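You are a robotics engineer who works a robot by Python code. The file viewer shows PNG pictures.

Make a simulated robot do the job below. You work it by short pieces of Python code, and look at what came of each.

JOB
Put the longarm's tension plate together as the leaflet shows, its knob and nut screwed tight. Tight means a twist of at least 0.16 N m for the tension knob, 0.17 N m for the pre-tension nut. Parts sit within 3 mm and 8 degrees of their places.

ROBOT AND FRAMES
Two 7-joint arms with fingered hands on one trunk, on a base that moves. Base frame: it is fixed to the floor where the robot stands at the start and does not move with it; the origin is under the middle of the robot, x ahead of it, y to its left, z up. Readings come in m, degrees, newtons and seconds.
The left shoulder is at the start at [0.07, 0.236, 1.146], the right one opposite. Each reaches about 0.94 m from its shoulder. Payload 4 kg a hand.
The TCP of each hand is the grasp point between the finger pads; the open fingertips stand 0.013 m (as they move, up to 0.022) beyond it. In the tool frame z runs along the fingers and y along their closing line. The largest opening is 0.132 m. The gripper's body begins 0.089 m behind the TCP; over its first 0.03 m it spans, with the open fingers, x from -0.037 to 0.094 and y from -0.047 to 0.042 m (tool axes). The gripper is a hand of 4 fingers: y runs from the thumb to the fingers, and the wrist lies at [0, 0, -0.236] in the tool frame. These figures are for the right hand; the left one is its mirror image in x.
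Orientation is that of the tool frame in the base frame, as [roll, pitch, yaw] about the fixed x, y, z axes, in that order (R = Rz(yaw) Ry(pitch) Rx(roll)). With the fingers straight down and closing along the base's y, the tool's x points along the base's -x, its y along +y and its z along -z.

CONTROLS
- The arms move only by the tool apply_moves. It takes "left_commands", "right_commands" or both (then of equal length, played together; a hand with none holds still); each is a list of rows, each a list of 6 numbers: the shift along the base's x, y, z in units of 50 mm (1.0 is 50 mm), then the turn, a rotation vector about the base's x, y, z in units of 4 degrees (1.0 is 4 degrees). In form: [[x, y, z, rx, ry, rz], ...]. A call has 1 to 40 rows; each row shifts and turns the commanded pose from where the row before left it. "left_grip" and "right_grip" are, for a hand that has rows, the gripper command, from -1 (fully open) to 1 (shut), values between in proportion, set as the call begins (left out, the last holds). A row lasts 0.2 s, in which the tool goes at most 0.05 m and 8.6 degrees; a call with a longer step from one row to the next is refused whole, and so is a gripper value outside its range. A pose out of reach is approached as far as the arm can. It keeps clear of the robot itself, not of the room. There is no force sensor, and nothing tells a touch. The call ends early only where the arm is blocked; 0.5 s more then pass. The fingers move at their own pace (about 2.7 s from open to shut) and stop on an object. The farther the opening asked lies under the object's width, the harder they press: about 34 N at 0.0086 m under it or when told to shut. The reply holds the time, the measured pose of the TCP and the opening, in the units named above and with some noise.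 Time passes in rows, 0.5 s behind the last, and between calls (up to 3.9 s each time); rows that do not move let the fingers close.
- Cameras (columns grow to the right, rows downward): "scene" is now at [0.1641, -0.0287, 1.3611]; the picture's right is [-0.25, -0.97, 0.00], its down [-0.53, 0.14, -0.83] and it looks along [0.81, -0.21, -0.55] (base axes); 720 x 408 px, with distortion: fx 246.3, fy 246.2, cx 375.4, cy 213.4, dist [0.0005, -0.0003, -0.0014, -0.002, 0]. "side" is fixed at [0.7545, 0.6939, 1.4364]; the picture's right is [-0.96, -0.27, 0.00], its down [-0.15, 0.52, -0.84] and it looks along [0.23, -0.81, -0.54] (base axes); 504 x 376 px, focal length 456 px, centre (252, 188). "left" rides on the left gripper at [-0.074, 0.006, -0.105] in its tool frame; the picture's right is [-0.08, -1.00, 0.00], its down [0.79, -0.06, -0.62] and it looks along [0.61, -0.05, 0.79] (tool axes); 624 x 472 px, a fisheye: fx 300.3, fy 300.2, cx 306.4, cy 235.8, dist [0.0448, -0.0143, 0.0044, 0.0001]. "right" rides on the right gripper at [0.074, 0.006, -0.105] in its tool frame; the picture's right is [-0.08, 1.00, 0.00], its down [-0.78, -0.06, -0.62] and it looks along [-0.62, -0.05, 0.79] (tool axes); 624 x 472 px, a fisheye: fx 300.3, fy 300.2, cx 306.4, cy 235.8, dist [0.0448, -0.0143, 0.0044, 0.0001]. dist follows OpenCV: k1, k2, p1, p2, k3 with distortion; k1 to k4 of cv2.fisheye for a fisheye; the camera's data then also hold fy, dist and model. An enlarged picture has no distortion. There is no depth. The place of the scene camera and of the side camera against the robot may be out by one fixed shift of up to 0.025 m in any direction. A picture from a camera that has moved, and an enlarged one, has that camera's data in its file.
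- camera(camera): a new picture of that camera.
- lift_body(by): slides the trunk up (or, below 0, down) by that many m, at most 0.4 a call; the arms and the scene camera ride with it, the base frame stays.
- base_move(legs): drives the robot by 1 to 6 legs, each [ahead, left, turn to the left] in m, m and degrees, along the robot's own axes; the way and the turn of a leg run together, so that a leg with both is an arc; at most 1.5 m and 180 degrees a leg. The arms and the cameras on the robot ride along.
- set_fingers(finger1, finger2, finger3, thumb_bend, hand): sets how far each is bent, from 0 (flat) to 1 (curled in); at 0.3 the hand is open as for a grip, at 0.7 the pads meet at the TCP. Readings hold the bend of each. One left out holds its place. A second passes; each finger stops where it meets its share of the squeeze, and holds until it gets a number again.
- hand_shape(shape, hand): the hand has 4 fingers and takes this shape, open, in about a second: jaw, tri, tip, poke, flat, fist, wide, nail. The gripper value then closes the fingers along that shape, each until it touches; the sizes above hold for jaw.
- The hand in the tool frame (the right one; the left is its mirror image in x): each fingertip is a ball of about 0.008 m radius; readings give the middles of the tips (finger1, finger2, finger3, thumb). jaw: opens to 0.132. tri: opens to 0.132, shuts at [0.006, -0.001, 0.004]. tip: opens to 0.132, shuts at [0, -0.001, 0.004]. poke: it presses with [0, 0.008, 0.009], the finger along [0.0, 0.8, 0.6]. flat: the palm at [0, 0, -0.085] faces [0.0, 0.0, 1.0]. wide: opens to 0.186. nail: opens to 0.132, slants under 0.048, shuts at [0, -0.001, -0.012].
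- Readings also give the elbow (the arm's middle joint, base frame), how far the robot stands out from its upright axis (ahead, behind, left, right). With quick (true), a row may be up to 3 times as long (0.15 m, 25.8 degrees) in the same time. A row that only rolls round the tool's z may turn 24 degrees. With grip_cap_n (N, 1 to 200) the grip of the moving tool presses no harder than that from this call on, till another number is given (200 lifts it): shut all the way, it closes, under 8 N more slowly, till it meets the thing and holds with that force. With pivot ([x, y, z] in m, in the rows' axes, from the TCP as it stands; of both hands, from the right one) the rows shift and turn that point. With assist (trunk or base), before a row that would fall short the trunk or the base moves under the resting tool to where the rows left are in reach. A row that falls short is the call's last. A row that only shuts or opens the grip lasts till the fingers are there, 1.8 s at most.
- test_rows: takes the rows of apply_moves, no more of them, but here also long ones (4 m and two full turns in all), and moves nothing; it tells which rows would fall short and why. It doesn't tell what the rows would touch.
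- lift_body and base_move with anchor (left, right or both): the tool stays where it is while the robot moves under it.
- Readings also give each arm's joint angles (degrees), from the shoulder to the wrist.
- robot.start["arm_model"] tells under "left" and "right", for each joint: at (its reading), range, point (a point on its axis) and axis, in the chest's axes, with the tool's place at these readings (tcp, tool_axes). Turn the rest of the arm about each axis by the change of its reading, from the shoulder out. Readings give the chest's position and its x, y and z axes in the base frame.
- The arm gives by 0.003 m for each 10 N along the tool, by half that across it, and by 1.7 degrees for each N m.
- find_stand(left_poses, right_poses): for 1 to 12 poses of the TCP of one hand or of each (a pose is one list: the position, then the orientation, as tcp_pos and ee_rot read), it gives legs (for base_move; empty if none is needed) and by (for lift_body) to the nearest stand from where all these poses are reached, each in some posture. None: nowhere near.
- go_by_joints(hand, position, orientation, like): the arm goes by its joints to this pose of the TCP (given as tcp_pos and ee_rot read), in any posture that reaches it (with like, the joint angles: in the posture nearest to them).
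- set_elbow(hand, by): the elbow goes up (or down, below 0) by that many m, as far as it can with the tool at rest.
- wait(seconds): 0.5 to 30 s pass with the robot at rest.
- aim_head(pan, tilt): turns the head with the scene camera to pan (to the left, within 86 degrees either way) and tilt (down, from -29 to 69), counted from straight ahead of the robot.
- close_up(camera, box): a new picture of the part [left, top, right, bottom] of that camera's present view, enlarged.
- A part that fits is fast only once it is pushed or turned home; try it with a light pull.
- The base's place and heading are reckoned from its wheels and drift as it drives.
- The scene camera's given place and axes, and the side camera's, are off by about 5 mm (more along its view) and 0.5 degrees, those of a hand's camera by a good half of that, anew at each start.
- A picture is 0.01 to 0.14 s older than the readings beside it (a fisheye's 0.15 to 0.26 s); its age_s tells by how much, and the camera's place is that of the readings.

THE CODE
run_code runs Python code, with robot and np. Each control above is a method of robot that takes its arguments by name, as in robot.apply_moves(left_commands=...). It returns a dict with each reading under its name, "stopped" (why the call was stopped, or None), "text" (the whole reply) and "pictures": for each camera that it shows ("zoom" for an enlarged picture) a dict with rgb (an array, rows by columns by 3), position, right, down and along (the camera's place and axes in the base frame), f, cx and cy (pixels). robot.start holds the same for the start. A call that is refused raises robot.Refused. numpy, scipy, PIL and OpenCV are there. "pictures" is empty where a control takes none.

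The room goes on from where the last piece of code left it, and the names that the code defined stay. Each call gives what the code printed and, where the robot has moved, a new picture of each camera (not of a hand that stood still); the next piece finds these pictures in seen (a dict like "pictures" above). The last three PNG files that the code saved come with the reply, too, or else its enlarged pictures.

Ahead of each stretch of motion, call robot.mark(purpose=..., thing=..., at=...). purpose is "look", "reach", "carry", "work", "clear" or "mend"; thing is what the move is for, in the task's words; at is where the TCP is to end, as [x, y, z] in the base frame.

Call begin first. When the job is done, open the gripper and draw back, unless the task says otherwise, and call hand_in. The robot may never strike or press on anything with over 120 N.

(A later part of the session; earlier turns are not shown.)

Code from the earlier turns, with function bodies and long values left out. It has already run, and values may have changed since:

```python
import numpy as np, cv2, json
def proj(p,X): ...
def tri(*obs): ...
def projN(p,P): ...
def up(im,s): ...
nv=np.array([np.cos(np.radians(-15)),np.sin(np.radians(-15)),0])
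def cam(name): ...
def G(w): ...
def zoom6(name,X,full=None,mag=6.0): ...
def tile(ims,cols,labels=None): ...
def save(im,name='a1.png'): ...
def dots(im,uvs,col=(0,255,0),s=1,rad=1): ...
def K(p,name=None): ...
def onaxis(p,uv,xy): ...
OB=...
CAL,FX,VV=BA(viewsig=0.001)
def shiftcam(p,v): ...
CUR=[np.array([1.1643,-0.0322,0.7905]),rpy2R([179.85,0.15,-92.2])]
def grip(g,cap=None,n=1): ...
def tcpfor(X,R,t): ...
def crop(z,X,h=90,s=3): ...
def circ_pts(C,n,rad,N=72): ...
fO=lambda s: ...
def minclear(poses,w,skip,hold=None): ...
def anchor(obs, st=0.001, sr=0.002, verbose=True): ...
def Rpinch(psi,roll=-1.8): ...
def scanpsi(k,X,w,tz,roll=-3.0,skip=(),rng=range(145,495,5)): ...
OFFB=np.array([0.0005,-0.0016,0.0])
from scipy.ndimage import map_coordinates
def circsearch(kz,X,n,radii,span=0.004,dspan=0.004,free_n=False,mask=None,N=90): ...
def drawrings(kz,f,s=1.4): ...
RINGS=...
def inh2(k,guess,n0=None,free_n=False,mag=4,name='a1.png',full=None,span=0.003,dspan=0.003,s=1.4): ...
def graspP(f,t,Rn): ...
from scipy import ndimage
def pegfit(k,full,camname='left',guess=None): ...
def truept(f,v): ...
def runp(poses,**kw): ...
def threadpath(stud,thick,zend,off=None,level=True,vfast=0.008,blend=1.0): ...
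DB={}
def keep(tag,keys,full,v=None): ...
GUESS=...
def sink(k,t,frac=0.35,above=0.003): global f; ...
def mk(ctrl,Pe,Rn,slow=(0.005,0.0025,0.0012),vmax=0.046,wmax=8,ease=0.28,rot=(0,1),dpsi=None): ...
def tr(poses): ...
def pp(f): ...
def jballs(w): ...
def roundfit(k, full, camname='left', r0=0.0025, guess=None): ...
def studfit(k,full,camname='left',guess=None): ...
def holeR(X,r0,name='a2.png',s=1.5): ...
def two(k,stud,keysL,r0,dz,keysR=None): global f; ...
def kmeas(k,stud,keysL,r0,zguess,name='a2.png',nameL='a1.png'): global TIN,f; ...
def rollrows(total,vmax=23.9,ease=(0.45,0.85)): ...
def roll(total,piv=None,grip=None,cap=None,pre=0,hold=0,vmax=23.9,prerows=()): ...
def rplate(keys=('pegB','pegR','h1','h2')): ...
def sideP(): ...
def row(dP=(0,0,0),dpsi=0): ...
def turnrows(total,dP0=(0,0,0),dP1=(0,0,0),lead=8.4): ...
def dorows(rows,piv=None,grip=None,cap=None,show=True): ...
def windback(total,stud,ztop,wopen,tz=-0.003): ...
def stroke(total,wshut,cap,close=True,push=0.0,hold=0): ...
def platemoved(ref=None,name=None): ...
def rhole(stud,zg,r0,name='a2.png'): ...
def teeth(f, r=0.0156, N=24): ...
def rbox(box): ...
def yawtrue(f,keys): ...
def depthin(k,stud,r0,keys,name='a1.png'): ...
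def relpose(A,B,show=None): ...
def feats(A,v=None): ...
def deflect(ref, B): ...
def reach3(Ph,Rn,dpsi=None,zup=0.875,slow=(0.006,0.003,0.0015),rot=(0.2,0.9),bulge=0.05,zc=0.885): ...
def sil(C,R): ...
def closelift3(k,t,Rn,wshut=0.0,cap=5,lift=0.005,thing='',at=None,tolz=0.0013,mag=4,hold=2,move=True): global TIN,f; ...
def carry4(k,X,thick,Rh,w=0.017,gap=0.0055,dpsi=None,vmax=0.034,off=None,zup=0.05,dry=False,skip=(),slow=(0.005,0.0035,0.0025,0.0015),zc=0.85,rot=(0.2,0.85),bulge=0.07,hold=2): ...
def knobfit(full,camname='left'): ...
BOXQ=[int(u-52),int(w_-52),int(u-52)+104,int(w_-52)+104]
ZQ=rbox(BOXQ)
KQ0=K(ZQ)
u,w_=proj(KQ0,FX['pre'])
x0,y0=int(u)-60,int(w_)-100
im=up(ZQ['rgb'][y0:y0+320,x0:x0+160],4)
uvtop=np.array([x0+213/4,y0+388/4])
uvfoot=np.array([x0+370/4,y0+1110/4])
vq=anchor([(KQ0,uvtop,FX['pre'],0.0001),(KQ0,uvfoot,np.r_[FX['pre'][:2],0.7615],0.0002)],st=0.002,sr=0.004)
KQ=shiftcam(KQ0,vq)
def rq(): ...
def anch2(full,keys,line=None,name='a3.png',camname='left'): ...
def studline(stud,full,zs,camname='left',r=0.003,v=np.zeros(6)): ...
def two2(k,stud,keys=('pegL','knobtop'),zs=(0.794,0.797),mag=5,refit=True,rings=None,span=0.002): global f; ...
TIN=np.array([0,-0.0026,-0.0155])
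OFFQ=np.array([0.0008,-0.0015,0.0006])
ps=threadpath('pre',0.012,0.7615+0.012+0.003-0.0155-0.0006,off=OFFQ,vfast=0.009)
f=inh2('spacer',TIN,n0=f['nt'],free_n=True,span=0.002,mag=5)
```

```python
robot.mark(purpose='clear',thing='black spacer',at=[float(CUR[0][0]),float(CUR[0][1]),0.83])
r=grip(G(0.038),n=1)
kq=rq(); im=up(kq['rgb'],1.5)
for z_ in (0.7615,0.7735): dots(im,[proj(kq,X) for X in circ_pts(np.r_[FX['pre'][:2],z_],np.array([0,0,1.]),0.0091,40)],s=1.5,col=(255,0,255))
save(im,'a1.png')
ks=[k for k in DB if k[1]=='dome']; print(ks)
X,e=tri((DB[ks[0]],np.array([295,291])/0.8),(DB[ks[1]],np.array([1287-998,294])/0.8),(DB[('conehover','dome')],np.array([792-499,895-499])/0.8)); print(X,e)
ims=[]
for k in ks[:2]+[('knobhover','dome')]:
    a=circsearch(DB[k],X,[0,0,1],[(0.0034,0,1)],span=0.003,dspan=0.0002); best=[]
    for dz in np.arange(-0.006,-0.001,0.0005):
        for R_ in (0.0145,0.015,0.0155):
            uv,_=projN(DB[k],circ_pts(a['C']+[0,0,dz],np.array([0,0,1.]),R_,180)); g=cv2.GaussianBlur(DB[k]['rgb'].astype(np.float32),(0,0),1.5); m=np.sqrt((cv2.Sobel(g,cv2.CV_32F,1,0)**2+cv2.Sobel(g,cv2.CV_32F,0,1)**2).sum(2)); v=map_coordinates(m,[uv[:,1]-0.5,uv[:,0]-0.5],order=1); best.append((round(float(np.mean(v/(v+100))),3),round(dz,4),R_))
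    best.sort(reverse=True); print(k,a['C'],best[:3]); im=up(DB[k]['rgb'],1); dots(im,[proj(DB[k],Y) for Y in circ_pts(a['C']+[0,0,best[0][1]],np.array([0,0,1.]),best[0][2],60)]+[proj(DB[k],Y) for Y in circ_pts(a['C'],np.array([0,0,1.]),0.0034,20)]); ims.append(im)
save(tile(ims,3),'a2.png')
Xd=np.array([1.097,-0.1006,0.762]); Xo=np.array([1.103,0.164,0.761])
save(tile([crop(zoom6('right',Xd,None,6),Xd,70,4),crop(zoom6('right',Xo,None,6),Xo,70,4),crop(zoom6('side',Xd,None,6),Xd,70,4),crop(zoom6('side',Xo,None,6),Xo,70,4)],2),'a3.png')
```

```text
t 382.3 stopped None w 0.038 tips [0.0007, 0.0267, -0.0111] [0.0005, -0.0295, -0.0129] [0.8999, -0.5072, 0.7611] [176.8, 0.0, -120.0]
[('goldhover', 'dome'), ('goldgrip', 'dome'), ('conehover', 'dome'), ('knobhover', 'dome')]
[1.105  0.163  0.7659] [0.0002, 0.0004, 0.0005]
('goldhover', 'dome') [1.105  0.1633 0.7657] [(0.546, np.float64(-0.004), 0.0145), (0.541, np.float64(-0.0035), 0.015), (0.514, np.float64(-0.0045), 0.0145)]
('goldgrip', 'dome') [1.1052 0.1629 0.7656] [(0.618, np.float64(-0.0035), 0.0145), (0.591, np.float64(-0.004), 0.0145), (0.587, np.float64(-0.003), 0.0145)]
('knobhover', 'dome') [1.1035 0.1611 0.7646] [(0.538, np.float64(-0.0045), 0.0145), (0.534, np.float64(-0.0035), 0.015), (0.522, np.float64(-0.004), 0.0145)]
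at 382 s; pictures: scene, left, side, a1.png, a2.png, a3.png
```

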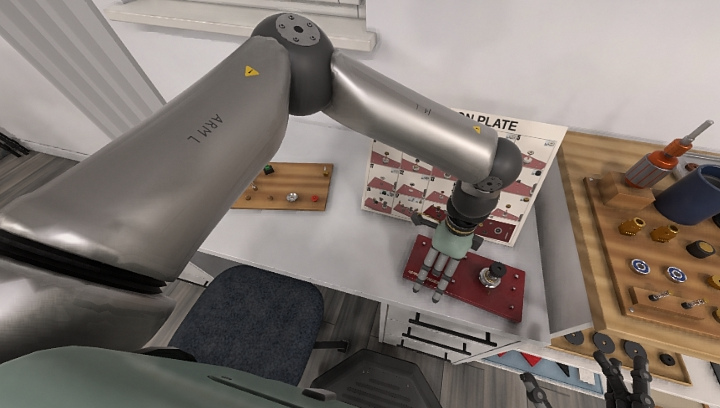

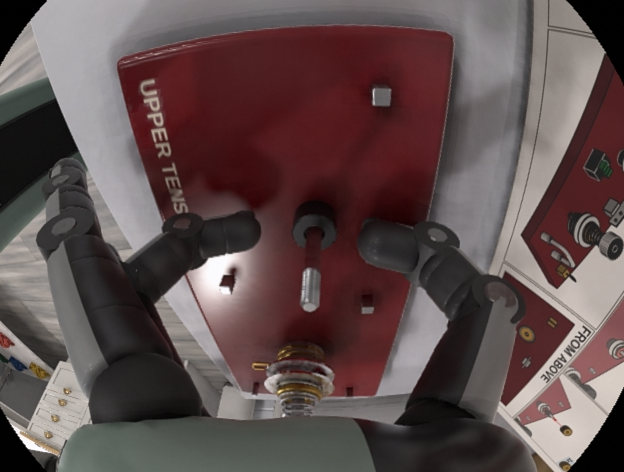

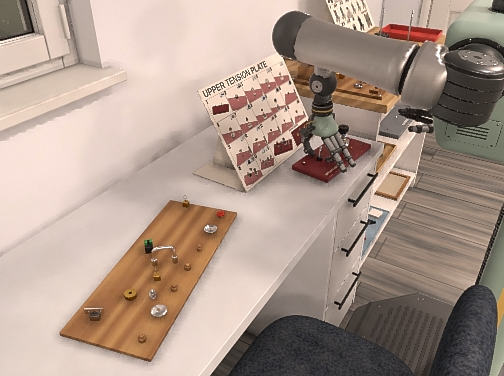

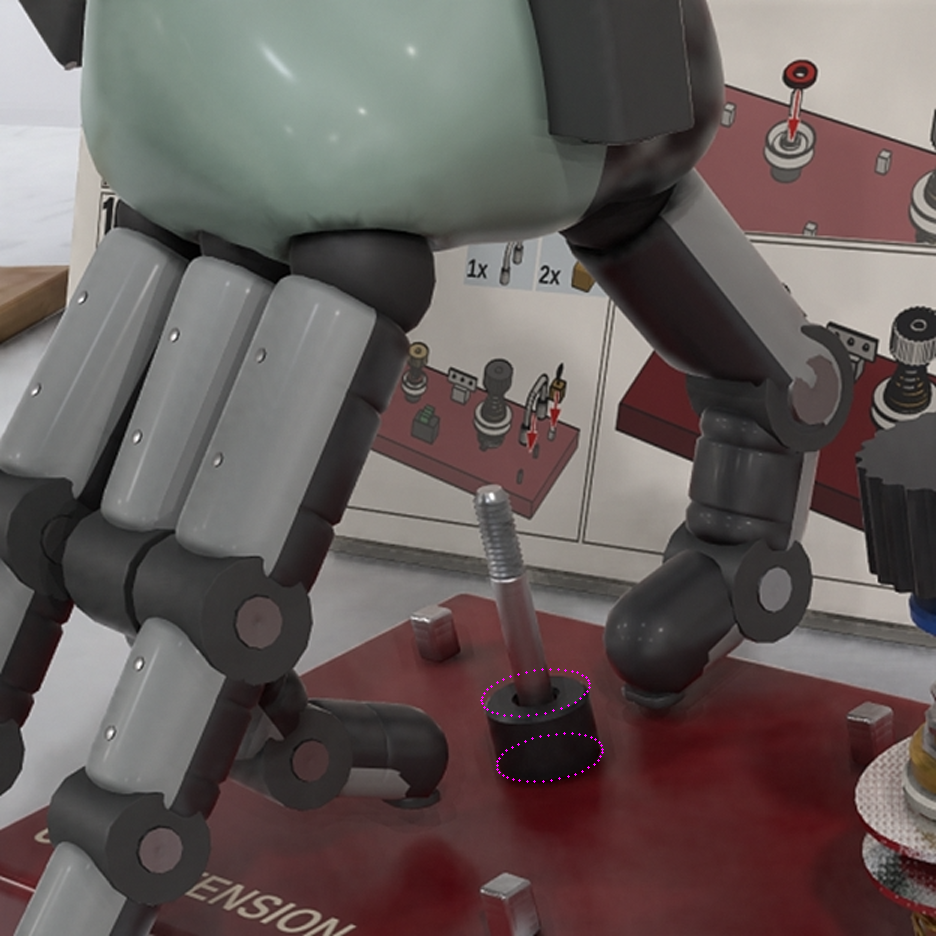

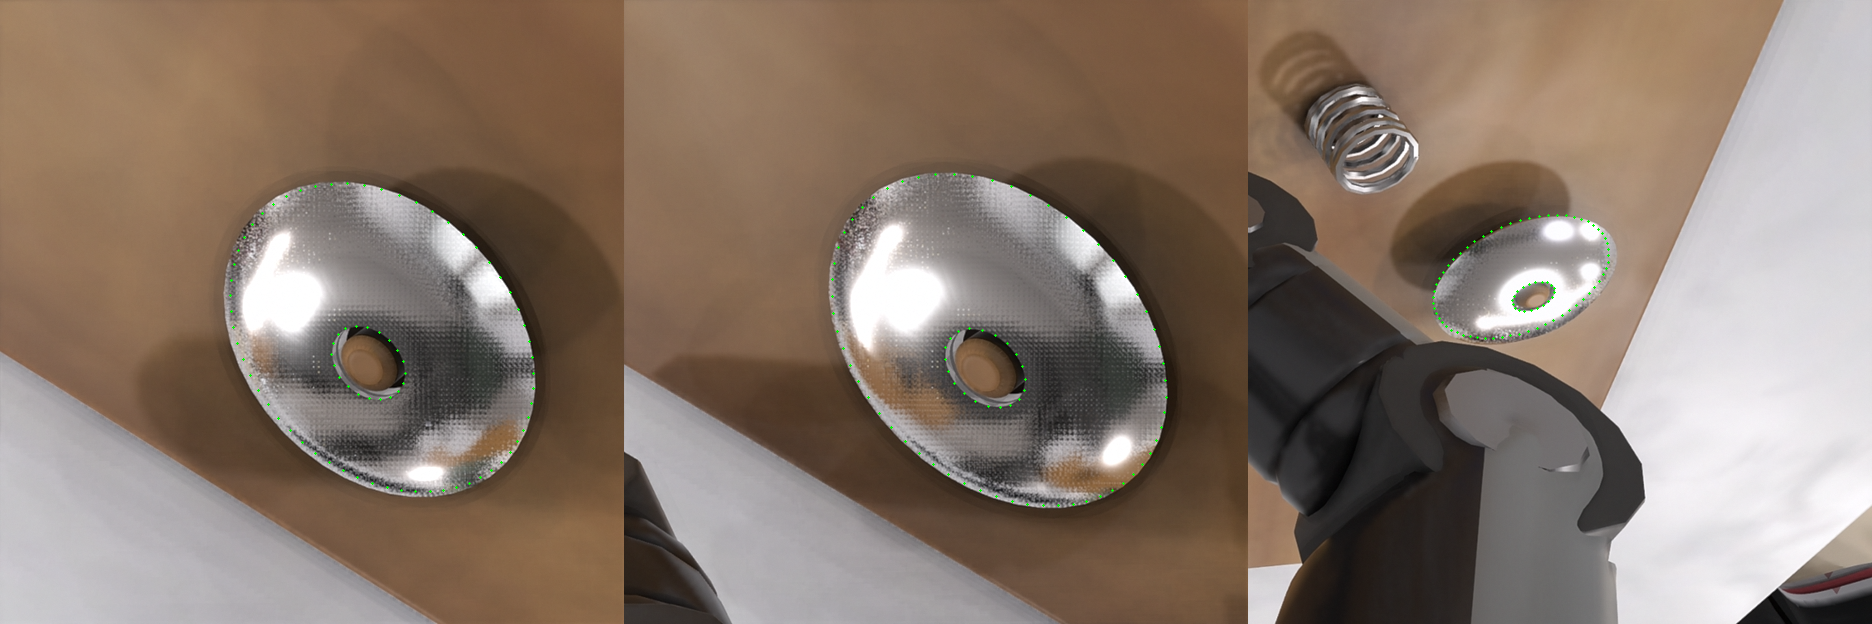

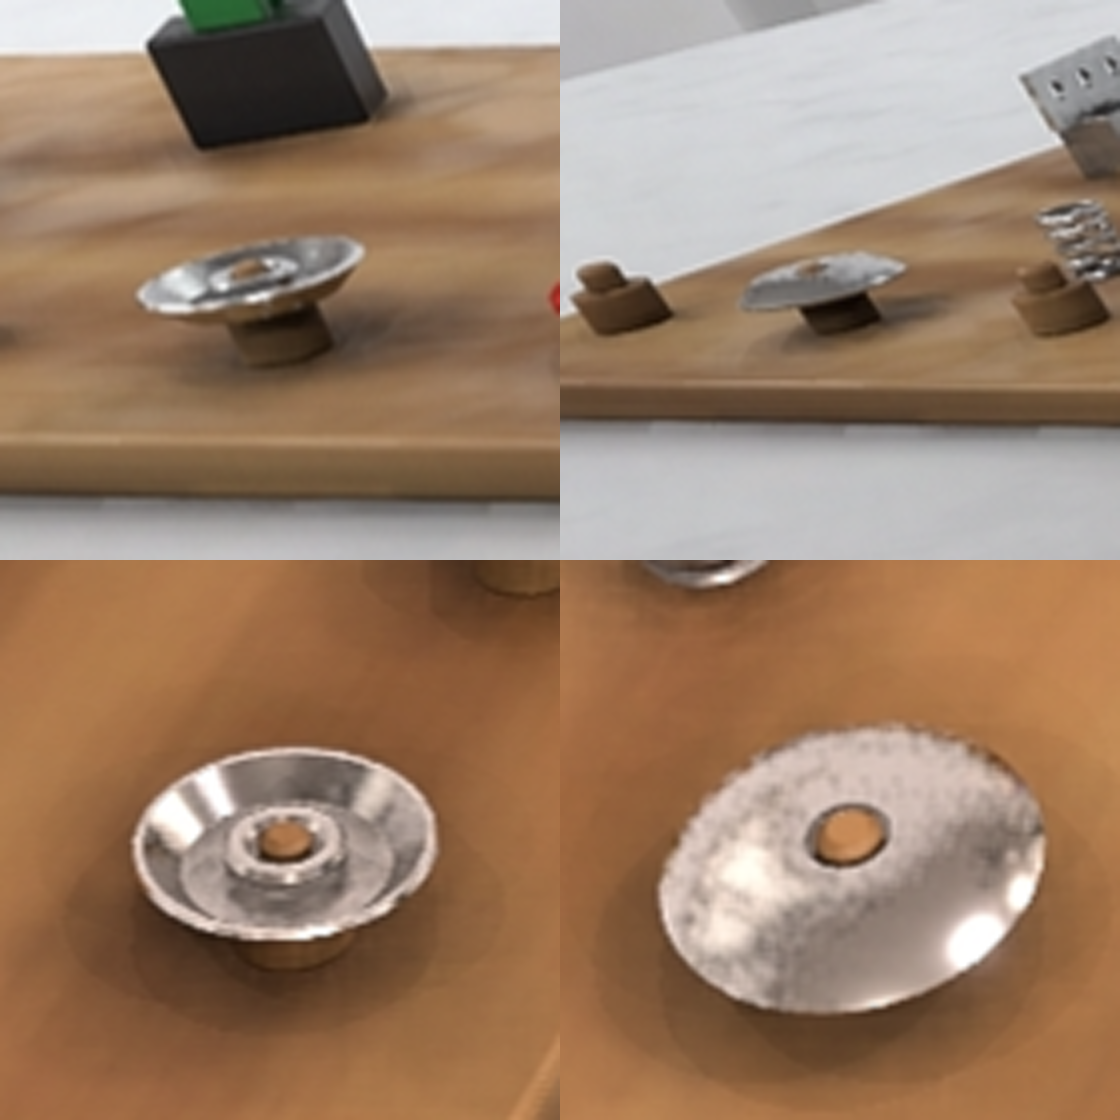

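```python
OB['pre']=OB['pre']+[(FX['pre'][0],FX['pre'][1],0.0092,0.7737)]
FX['dome']=np.array([1.1030,0.1635,0.7628]); RINGS['dome']=[(0.0034,0,0.6),(0.015,-0.0039,1)]
TD=np.array([0,-0.002,-0.0158])
scanpsi('dome',FX['dome'],0.038,-0.0158,roll=-3)
Rw=Rpinch(296,-3); Pg=tcpfor(FX['dome'],Rw,TD)-OFFB; Ph=Pg+[0,0,0.018]
def reach4(Ph,Rn,dpsi=None,zup=0.83,slow=(0.006,0.003,0.0015),rot=(0.2,0.9),bulge=0.06,zc=0.85):
    P0=CUR[0]; m=P0+0.35*(Ph-P0)-bulge*nv; m[2]=zc
    m2=P0+0.75*(Ph-P0)-bulge*nv*0.8; m2[2]=0.84
    return mk([np.r_[P0[:2],zup],np.r_[P0[:2],zup+0.01],np.r_[P0[:2],zup+0.02],m,m2,np.r_[Ph[:2],0.84],np.r_[Ph[:2],0.825]],Ph,Rn,slow=slow,rot=rot,dpsi=dpsi)
poses=reach4(Ph,Rw)
c=minclear(poses[1:],0.038,('dome','pin_dome')); c2=minclear([(Ph,Rw),(Pg,Rw)],0.038,('dome','pin_dome','board','desk')); print(len(poses),tr(poses),c,c2)
if c[0]>0.004 and c2[0]>0.003:
    robot.mark(purpose='reach',thing='domed disc',at=[float(x) for x in Pg])
    r=runp(poses,hold=1)
    f=inh2('dome',TD+[0,0,0.018],span=0.004); print('to grasp',((graspP(f,TD,Rw)-Pg)*1e3).round(1)); save(up(f['full']['rgb'],2),'a2.png'); keep('domehover',GUESS,f['full'])
```

```text
dome 145:14 150:11 155:8 160:6 165:4 195:4 250:2 260:3 265:4 270:7 275:10 280:14 285:18 290:22 295:27 300:31 305:33 310:30 315:26 320:21 325:16 330:12 335:9 340:7 345:4 470:6 475:4
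24 every row is in reach (0.0109, 'pre') (0.0292, 'nut')
rows 24 t 387.9 stopped None P [1.1014 0.1641 0.7645] err mm [ 1.46  0.26 -0.66] rpy [177.13   0.05 -63.96] w 0.038 tips [0.0007, 0.0267, -0.0111] [0.0005, -0.0295, -0.0129] q [103.0, 68.5, -127.1, 64.0, -71.6, 16.4, -53.4]
dome in tool [ 0.0015 -0.0008 -0.0008] tilt deg (x,y) [-0.   2.9] world n [0. 0.] C [1.1028 0.1632 0.7652] score 1.14
to grasp [-1.1 -2.2  3.1]
at 388 s; pictures: scene, right, left, side, a1.png, a2.png
```

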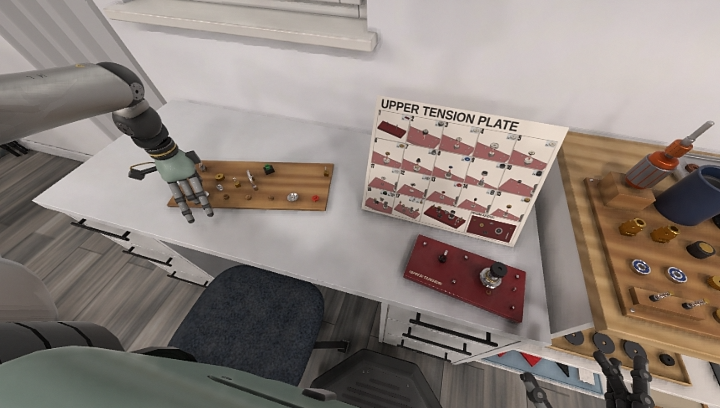

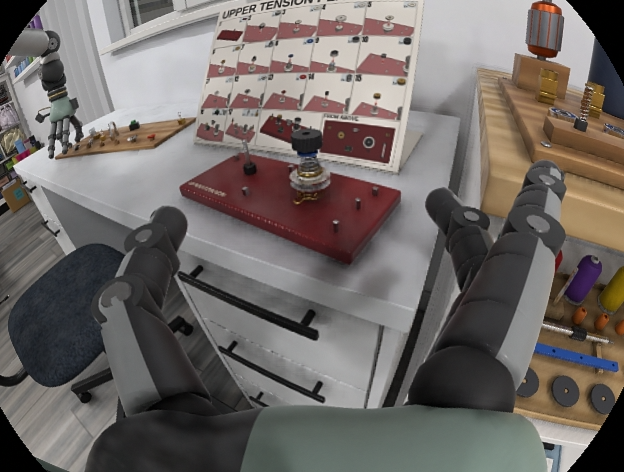

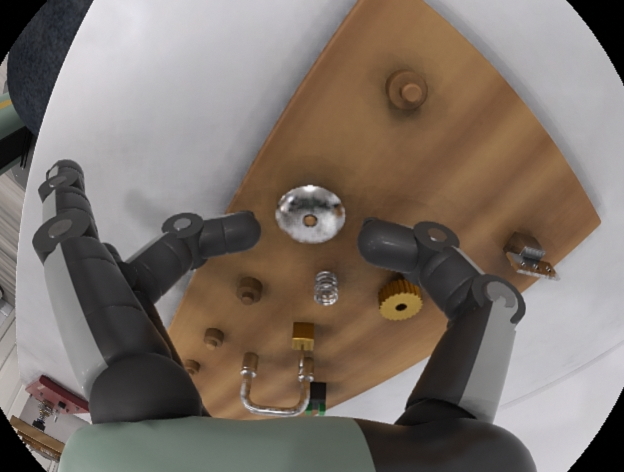

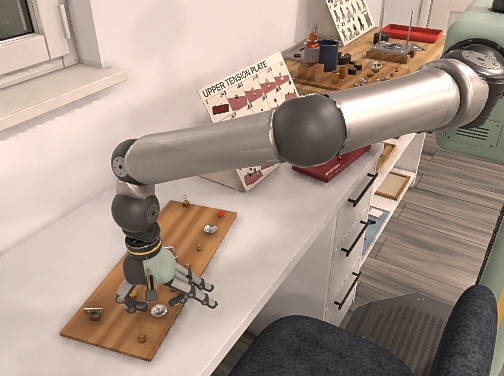

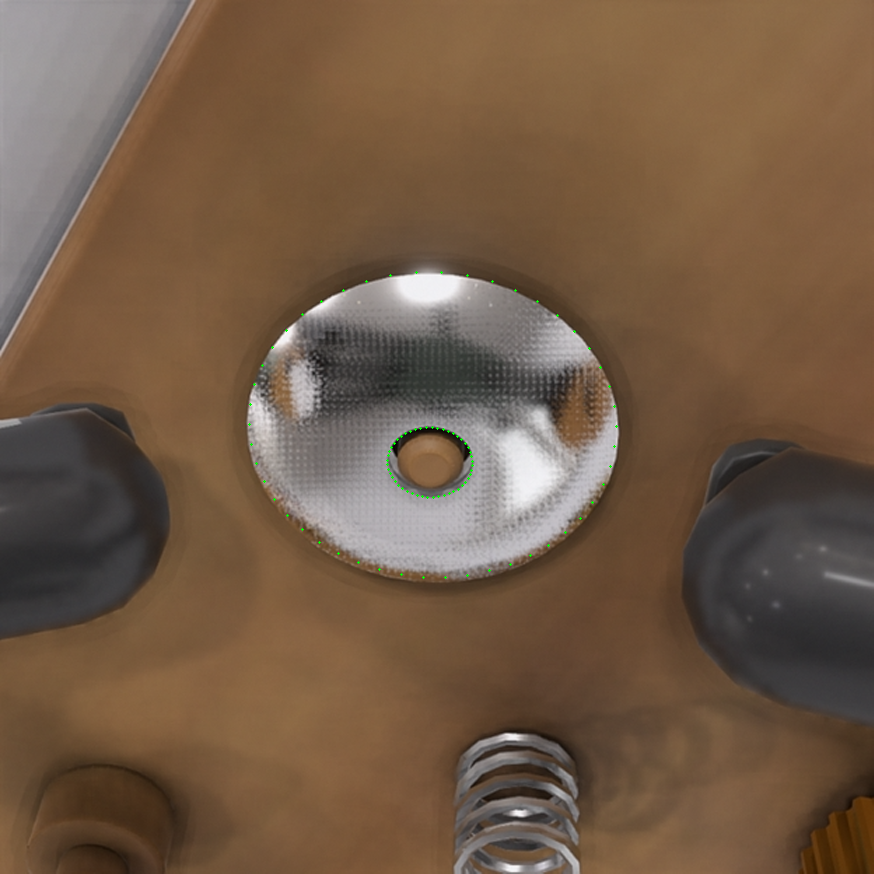

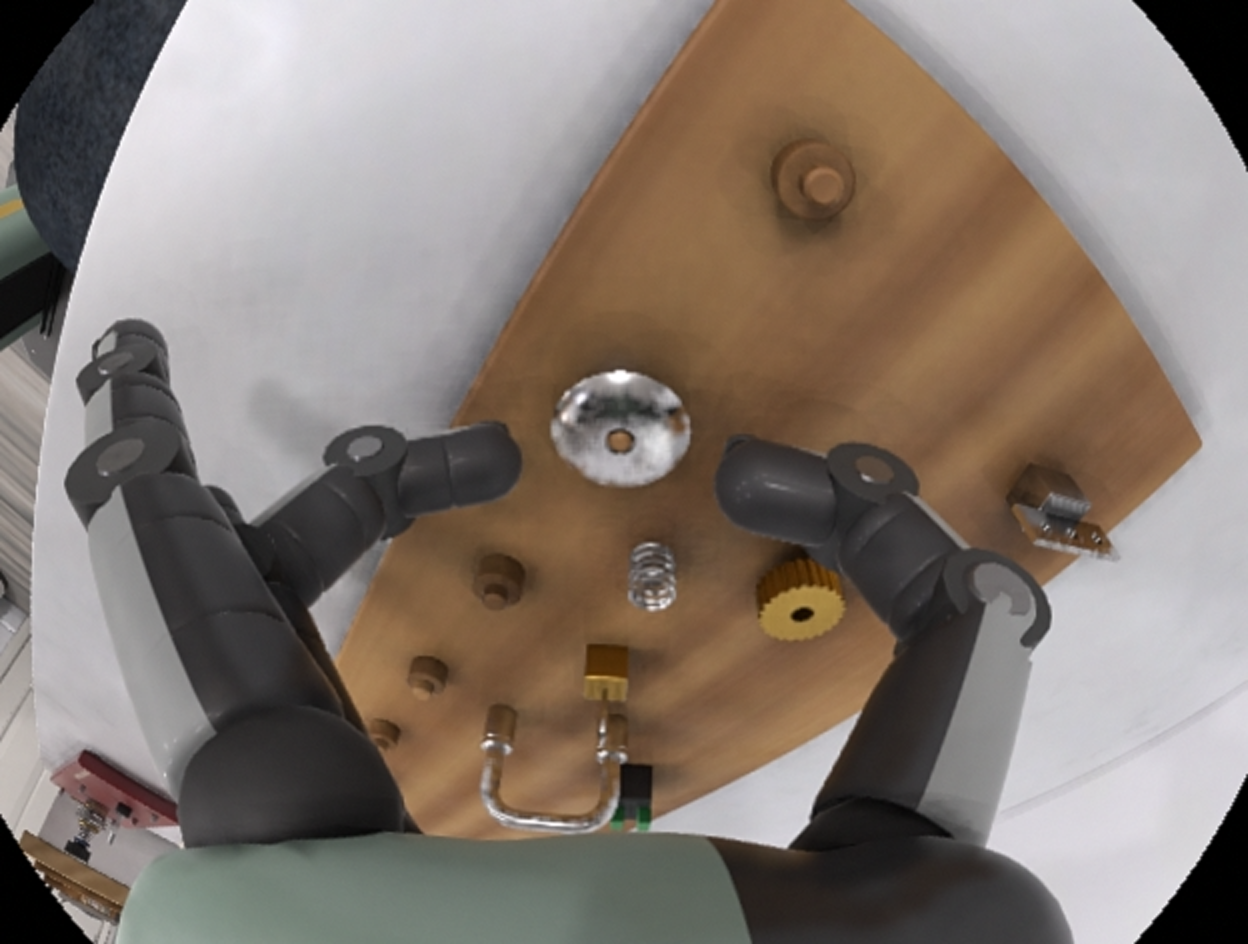

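```python
RINGS['dome']=[(0.0034,0,0.6),(0.015,-0.0036,1)]
sink('dome',TD,frac=0.4,above=0.0025)
save(drawrings(f['kz'],f),'a1.png'); print(CUR[0],Pg)
z=zoom6('right',FX['dome'],None,6); z2=zoom6('side',FX['dome'],None,6); save(tile([crop(z,FX['dome'],100,3),crop(z2,FX['dome'],100,3)],2),'a2.png')
```

```text
rows 6 t 389.3 stopped None P [1.1006 0.1627 0.7502] err mm [ 1.11 -0.32  0.05] rpy [177.19   0.12 -63.83] w 0.038 tips [0.0007, 0.0267, -0.0111] [0.0005, -0.0295, -0.0129] q [100.9, 68.3, -126.8, 64.0, -69.5, 16.5, -52.6]
dome in tool [-0.0017 -0.0032 -0.0146] tilt deg (x,y) [-0.1  2.8] world n [0. 0.] C [1.1034 0.1659 0.7646] score 1.11
to grasp [-0.2  1.1  1.7]
[1.0995 0.163  0.7501] [1.1    0.1639 0.7471]
at 389 s; pictures: scene, left, side, a1.png, a2.png
```

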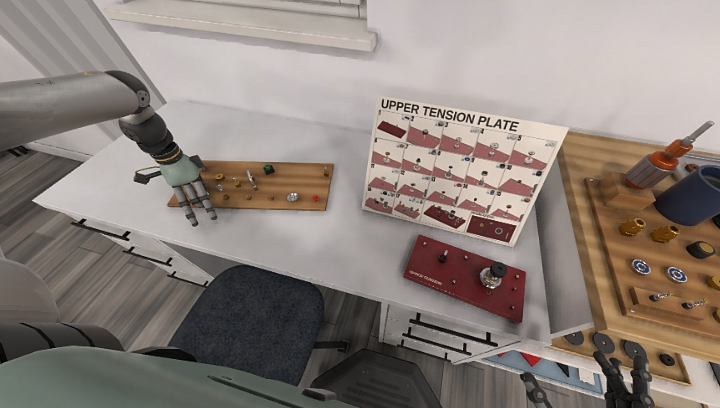

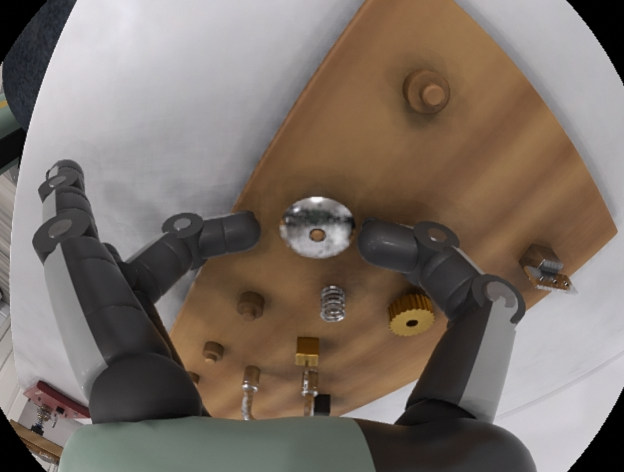

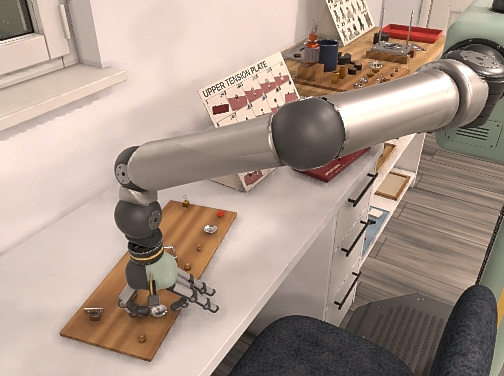

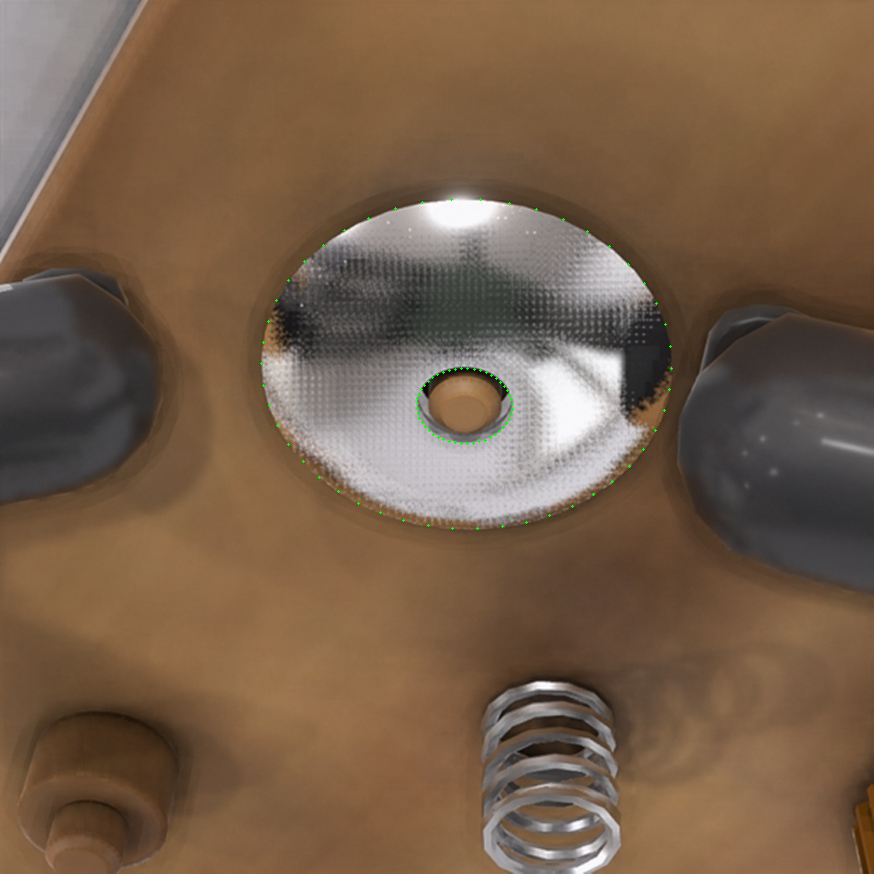

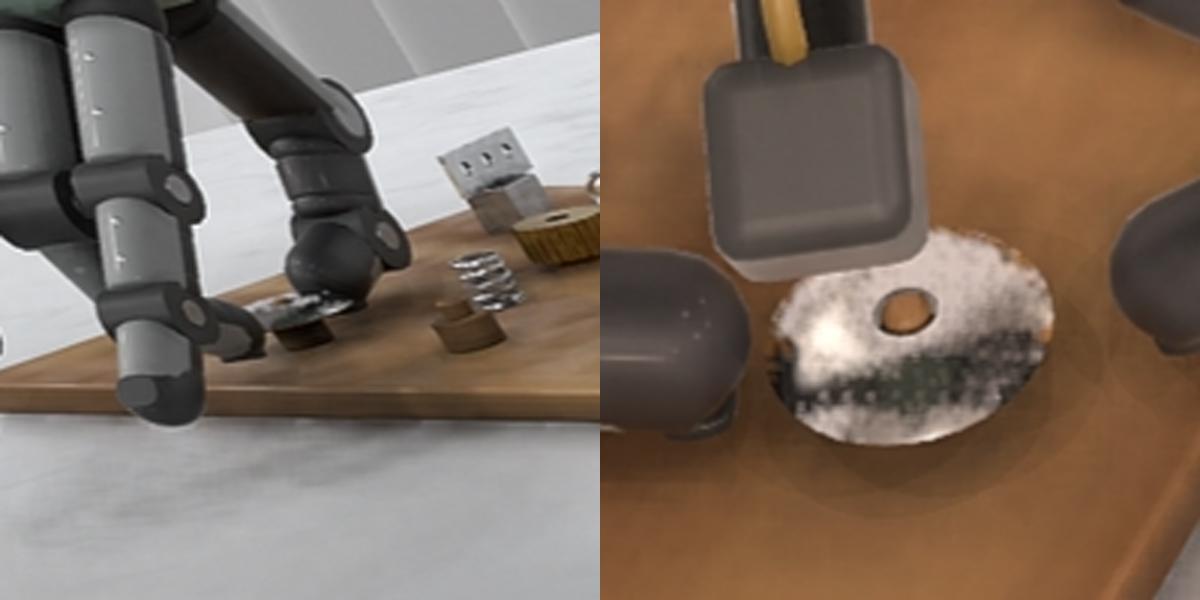

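```python
RINGS['dome']=[(0.0034,0,0.6),(0.0151,-0.0036,1)]
f=inh2('dome',f['t'],span=0.001,name=None); TD=np.array([0,-0.002,-0.016])
r=closelift3('dome',TD,Rw,wshut=0.014,cap=6,lift=0.007,thing='domed disc',at=[0.9019,-0.5074,0.768])
z2=zoom6('side',FX['dome'],None,6); save(crop(z2,FX['dome'],120,3),'a2.png')
```

```text
dome in tool [-0.0012 -0.0033 -0.0139] tilt deg (x,y) [-0.1  2.8] world n [0. 0.] C [1.1036 0.1654 0.7639] score 1.15
rows 3 t 390.1 stopped None P [1.1016 0.163  0.7484] err mm [ 1.62 -1.49  0.37] rpy [177.28   0.13 -63.86] w 0.038 tips [0.0007, 0.0267, -0.0111] [-0.0004, -0.0281, -0.0132] q [100.4, 68.0, -126.9, 63.4, -69.1, 16.8, -52.8]
dome in tool [-0.0002 -0.0013 -0.0168] tilt deg (x,y) [-0.1  2.7] world n [0. 0.] C [1.1034 0.1641 0.7651] score 1.13
t 391.4 stopped None w 0.0261 tips [-0.0005, 0.0201, -0.0123] [-0.0002, -0.0232, -0.0135] [1.1006, 0.1628, 0.7477] [177.4, 0.0, -63.9]
[[-0.0227, 0.0904, -0.003], [-0.0005, 0.0201, -0.0123], [0.0232, 0.0913, -0.0027], [-0.0002, -0.0232, -0.0135]]
dome in tool [ 0.0009 -0.0013 -0.0158] tilt deg (x,y) [ 0.9 -1.5] world n [4.3 0.9] C [1.1037 0.1635 0.7641] score 1.06
rows 4 t 392.7 stopped None P [1.1018 0.1633 0.7543] err mm [ 1.84 -1.18 -0.66] rpy [177.22   0.23 -63.84] w 0.0179 tips [0.0001, 0.0131, -0.0132] [0.0003, -0.0203, -0.0126] q [101.4, 68.3, -126.7, 63.7, -70.4, 16.5, -53.2]
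dome in tool [-0.0014 -0.0002 -0.0113] tilt deg (x,y) [3.7 8.8] world n [-3.7 -6.2] C [1.1019 0.1649 0.7656] score 0.96
p open, closed, lifted 10.24 10.56 5.89
at 393 s; pictures: scene, left, side, a3.png, a1.png, a2.png
```

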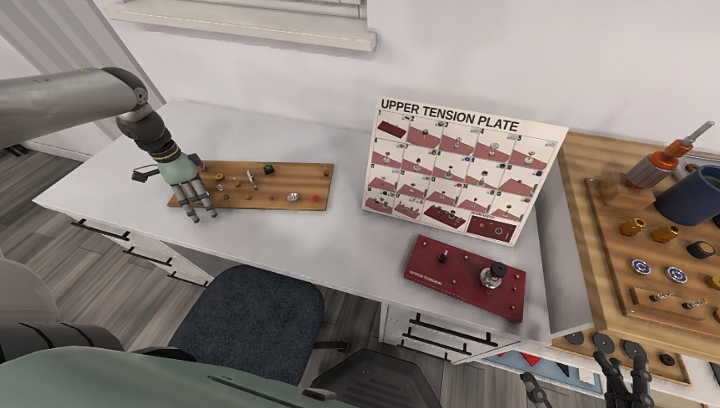

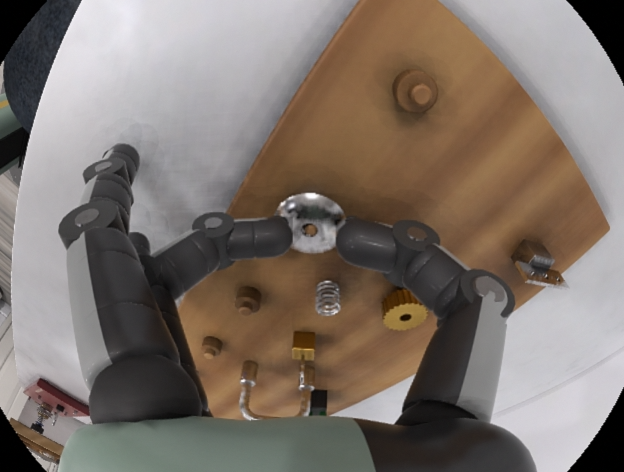

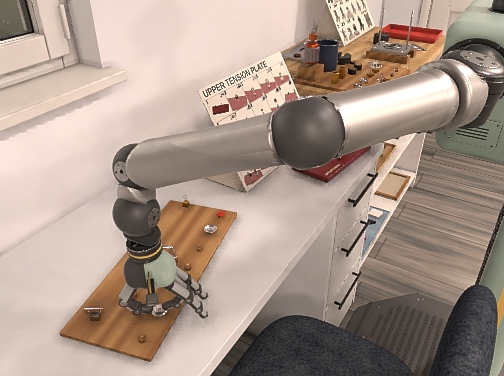

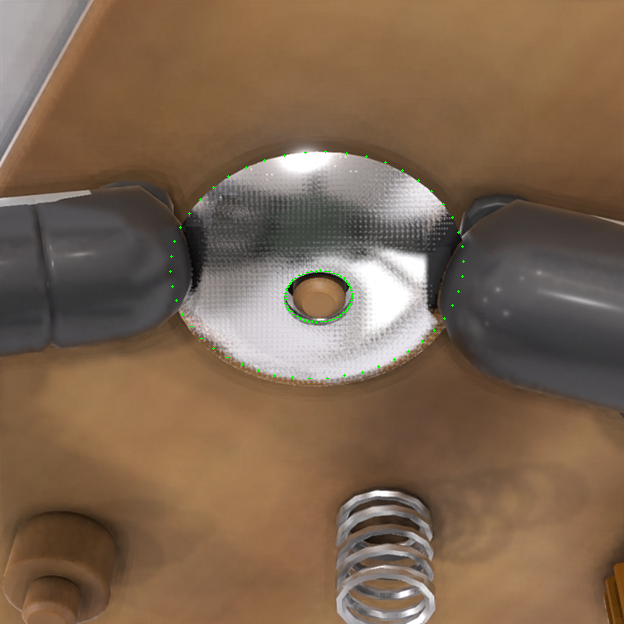

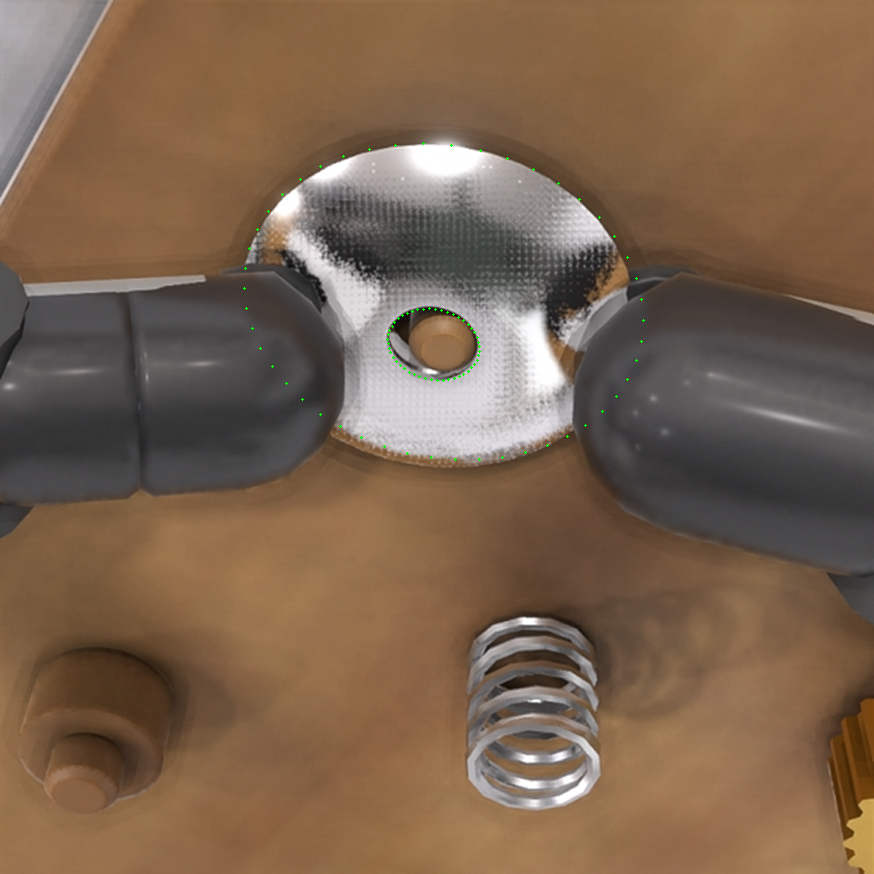

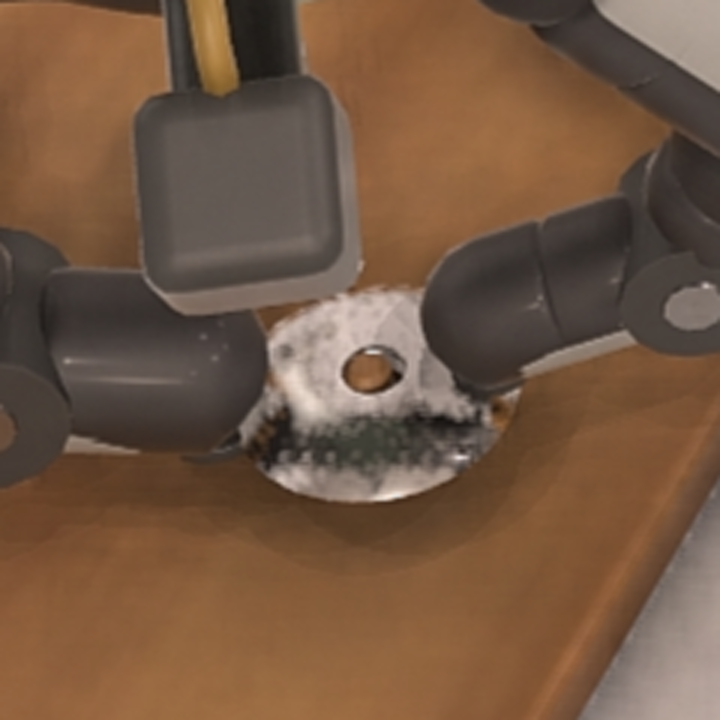

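```python
z=zoom6('right',FX['dome'],None,6); save(crop(z,FX['dome'],60,7),'a1.png')
z=zoom6('scene',FX['dome'],None,6); save(crop(z,FX['dome'],90,5),'a2.png')
z=zoom6('left',FX['dome'],None,6); save(up(z['rgb'],1.5),'a3.png')
```

```text
at 393 s; pictures: a1.png, a2.png, a3.png
```

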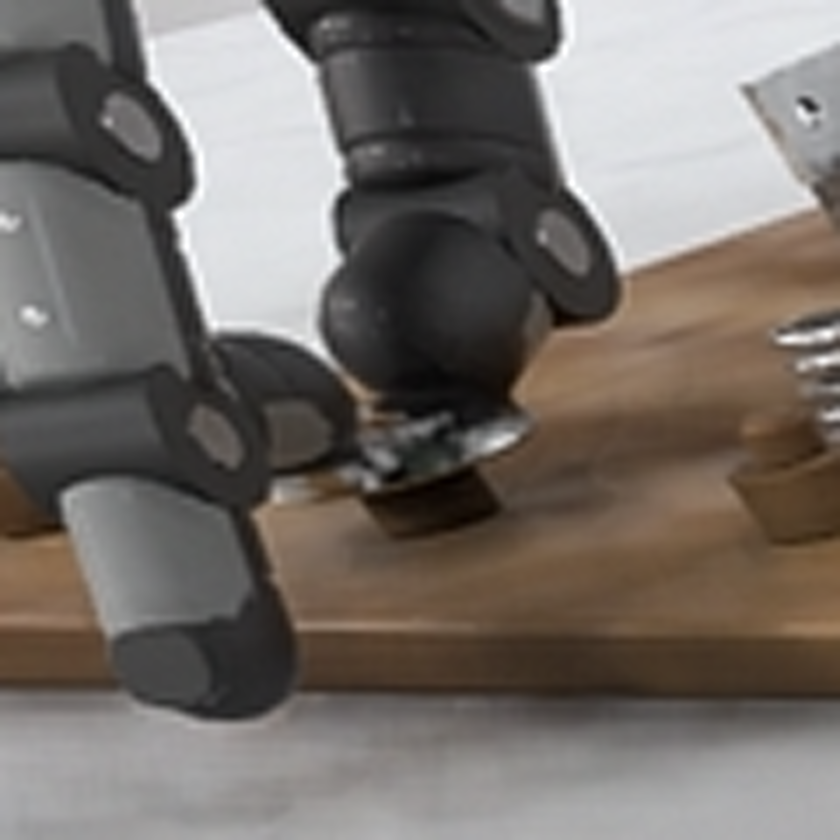

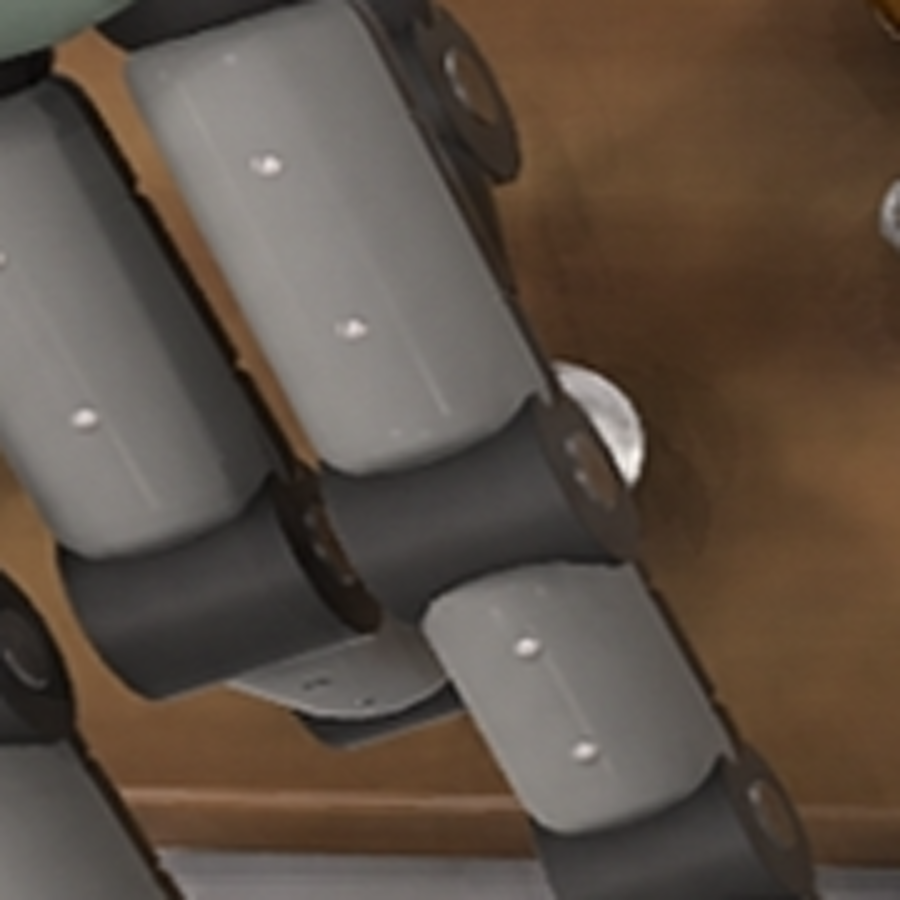

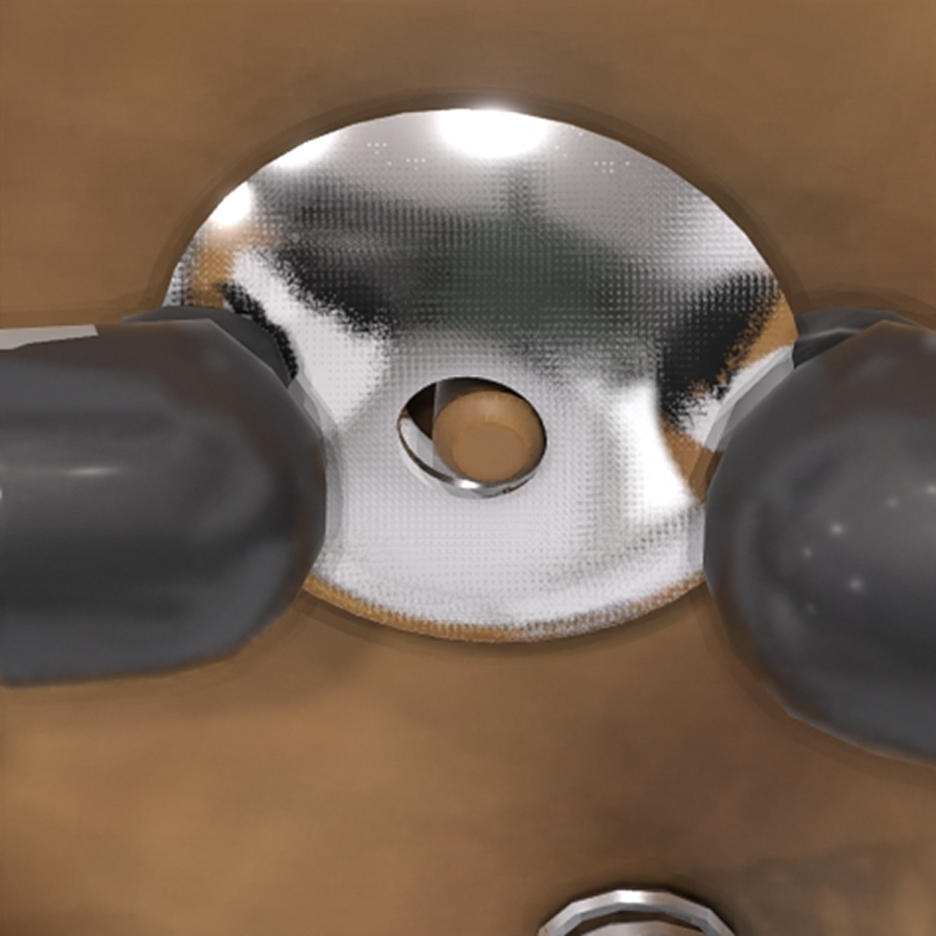

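```python
full=cam('left'); PEDS={'gold':np.array([1.1008,0.0975,0.7577]),'felt1':np.array([1.1038,0.2297,0.7577])}
ZP={k:K(zoom6('left',X,full,6)) for k,X in PEDS.items()}
ims=[]
for k,X in PEDS.items():
    u,w_=proj(ZP[k],X); ims.append(up(ZP[k]['rgb'][int(w_)-150:int(w_)+150,int(u)-150:int(u)+150],2.5)); print(k,int(u)-150,int(w_)-150)
save(tile(ims,2),'a1.png')
```

```text
gold 189 123
felt1 139 180
at 393 s; pictures: a1.png
```

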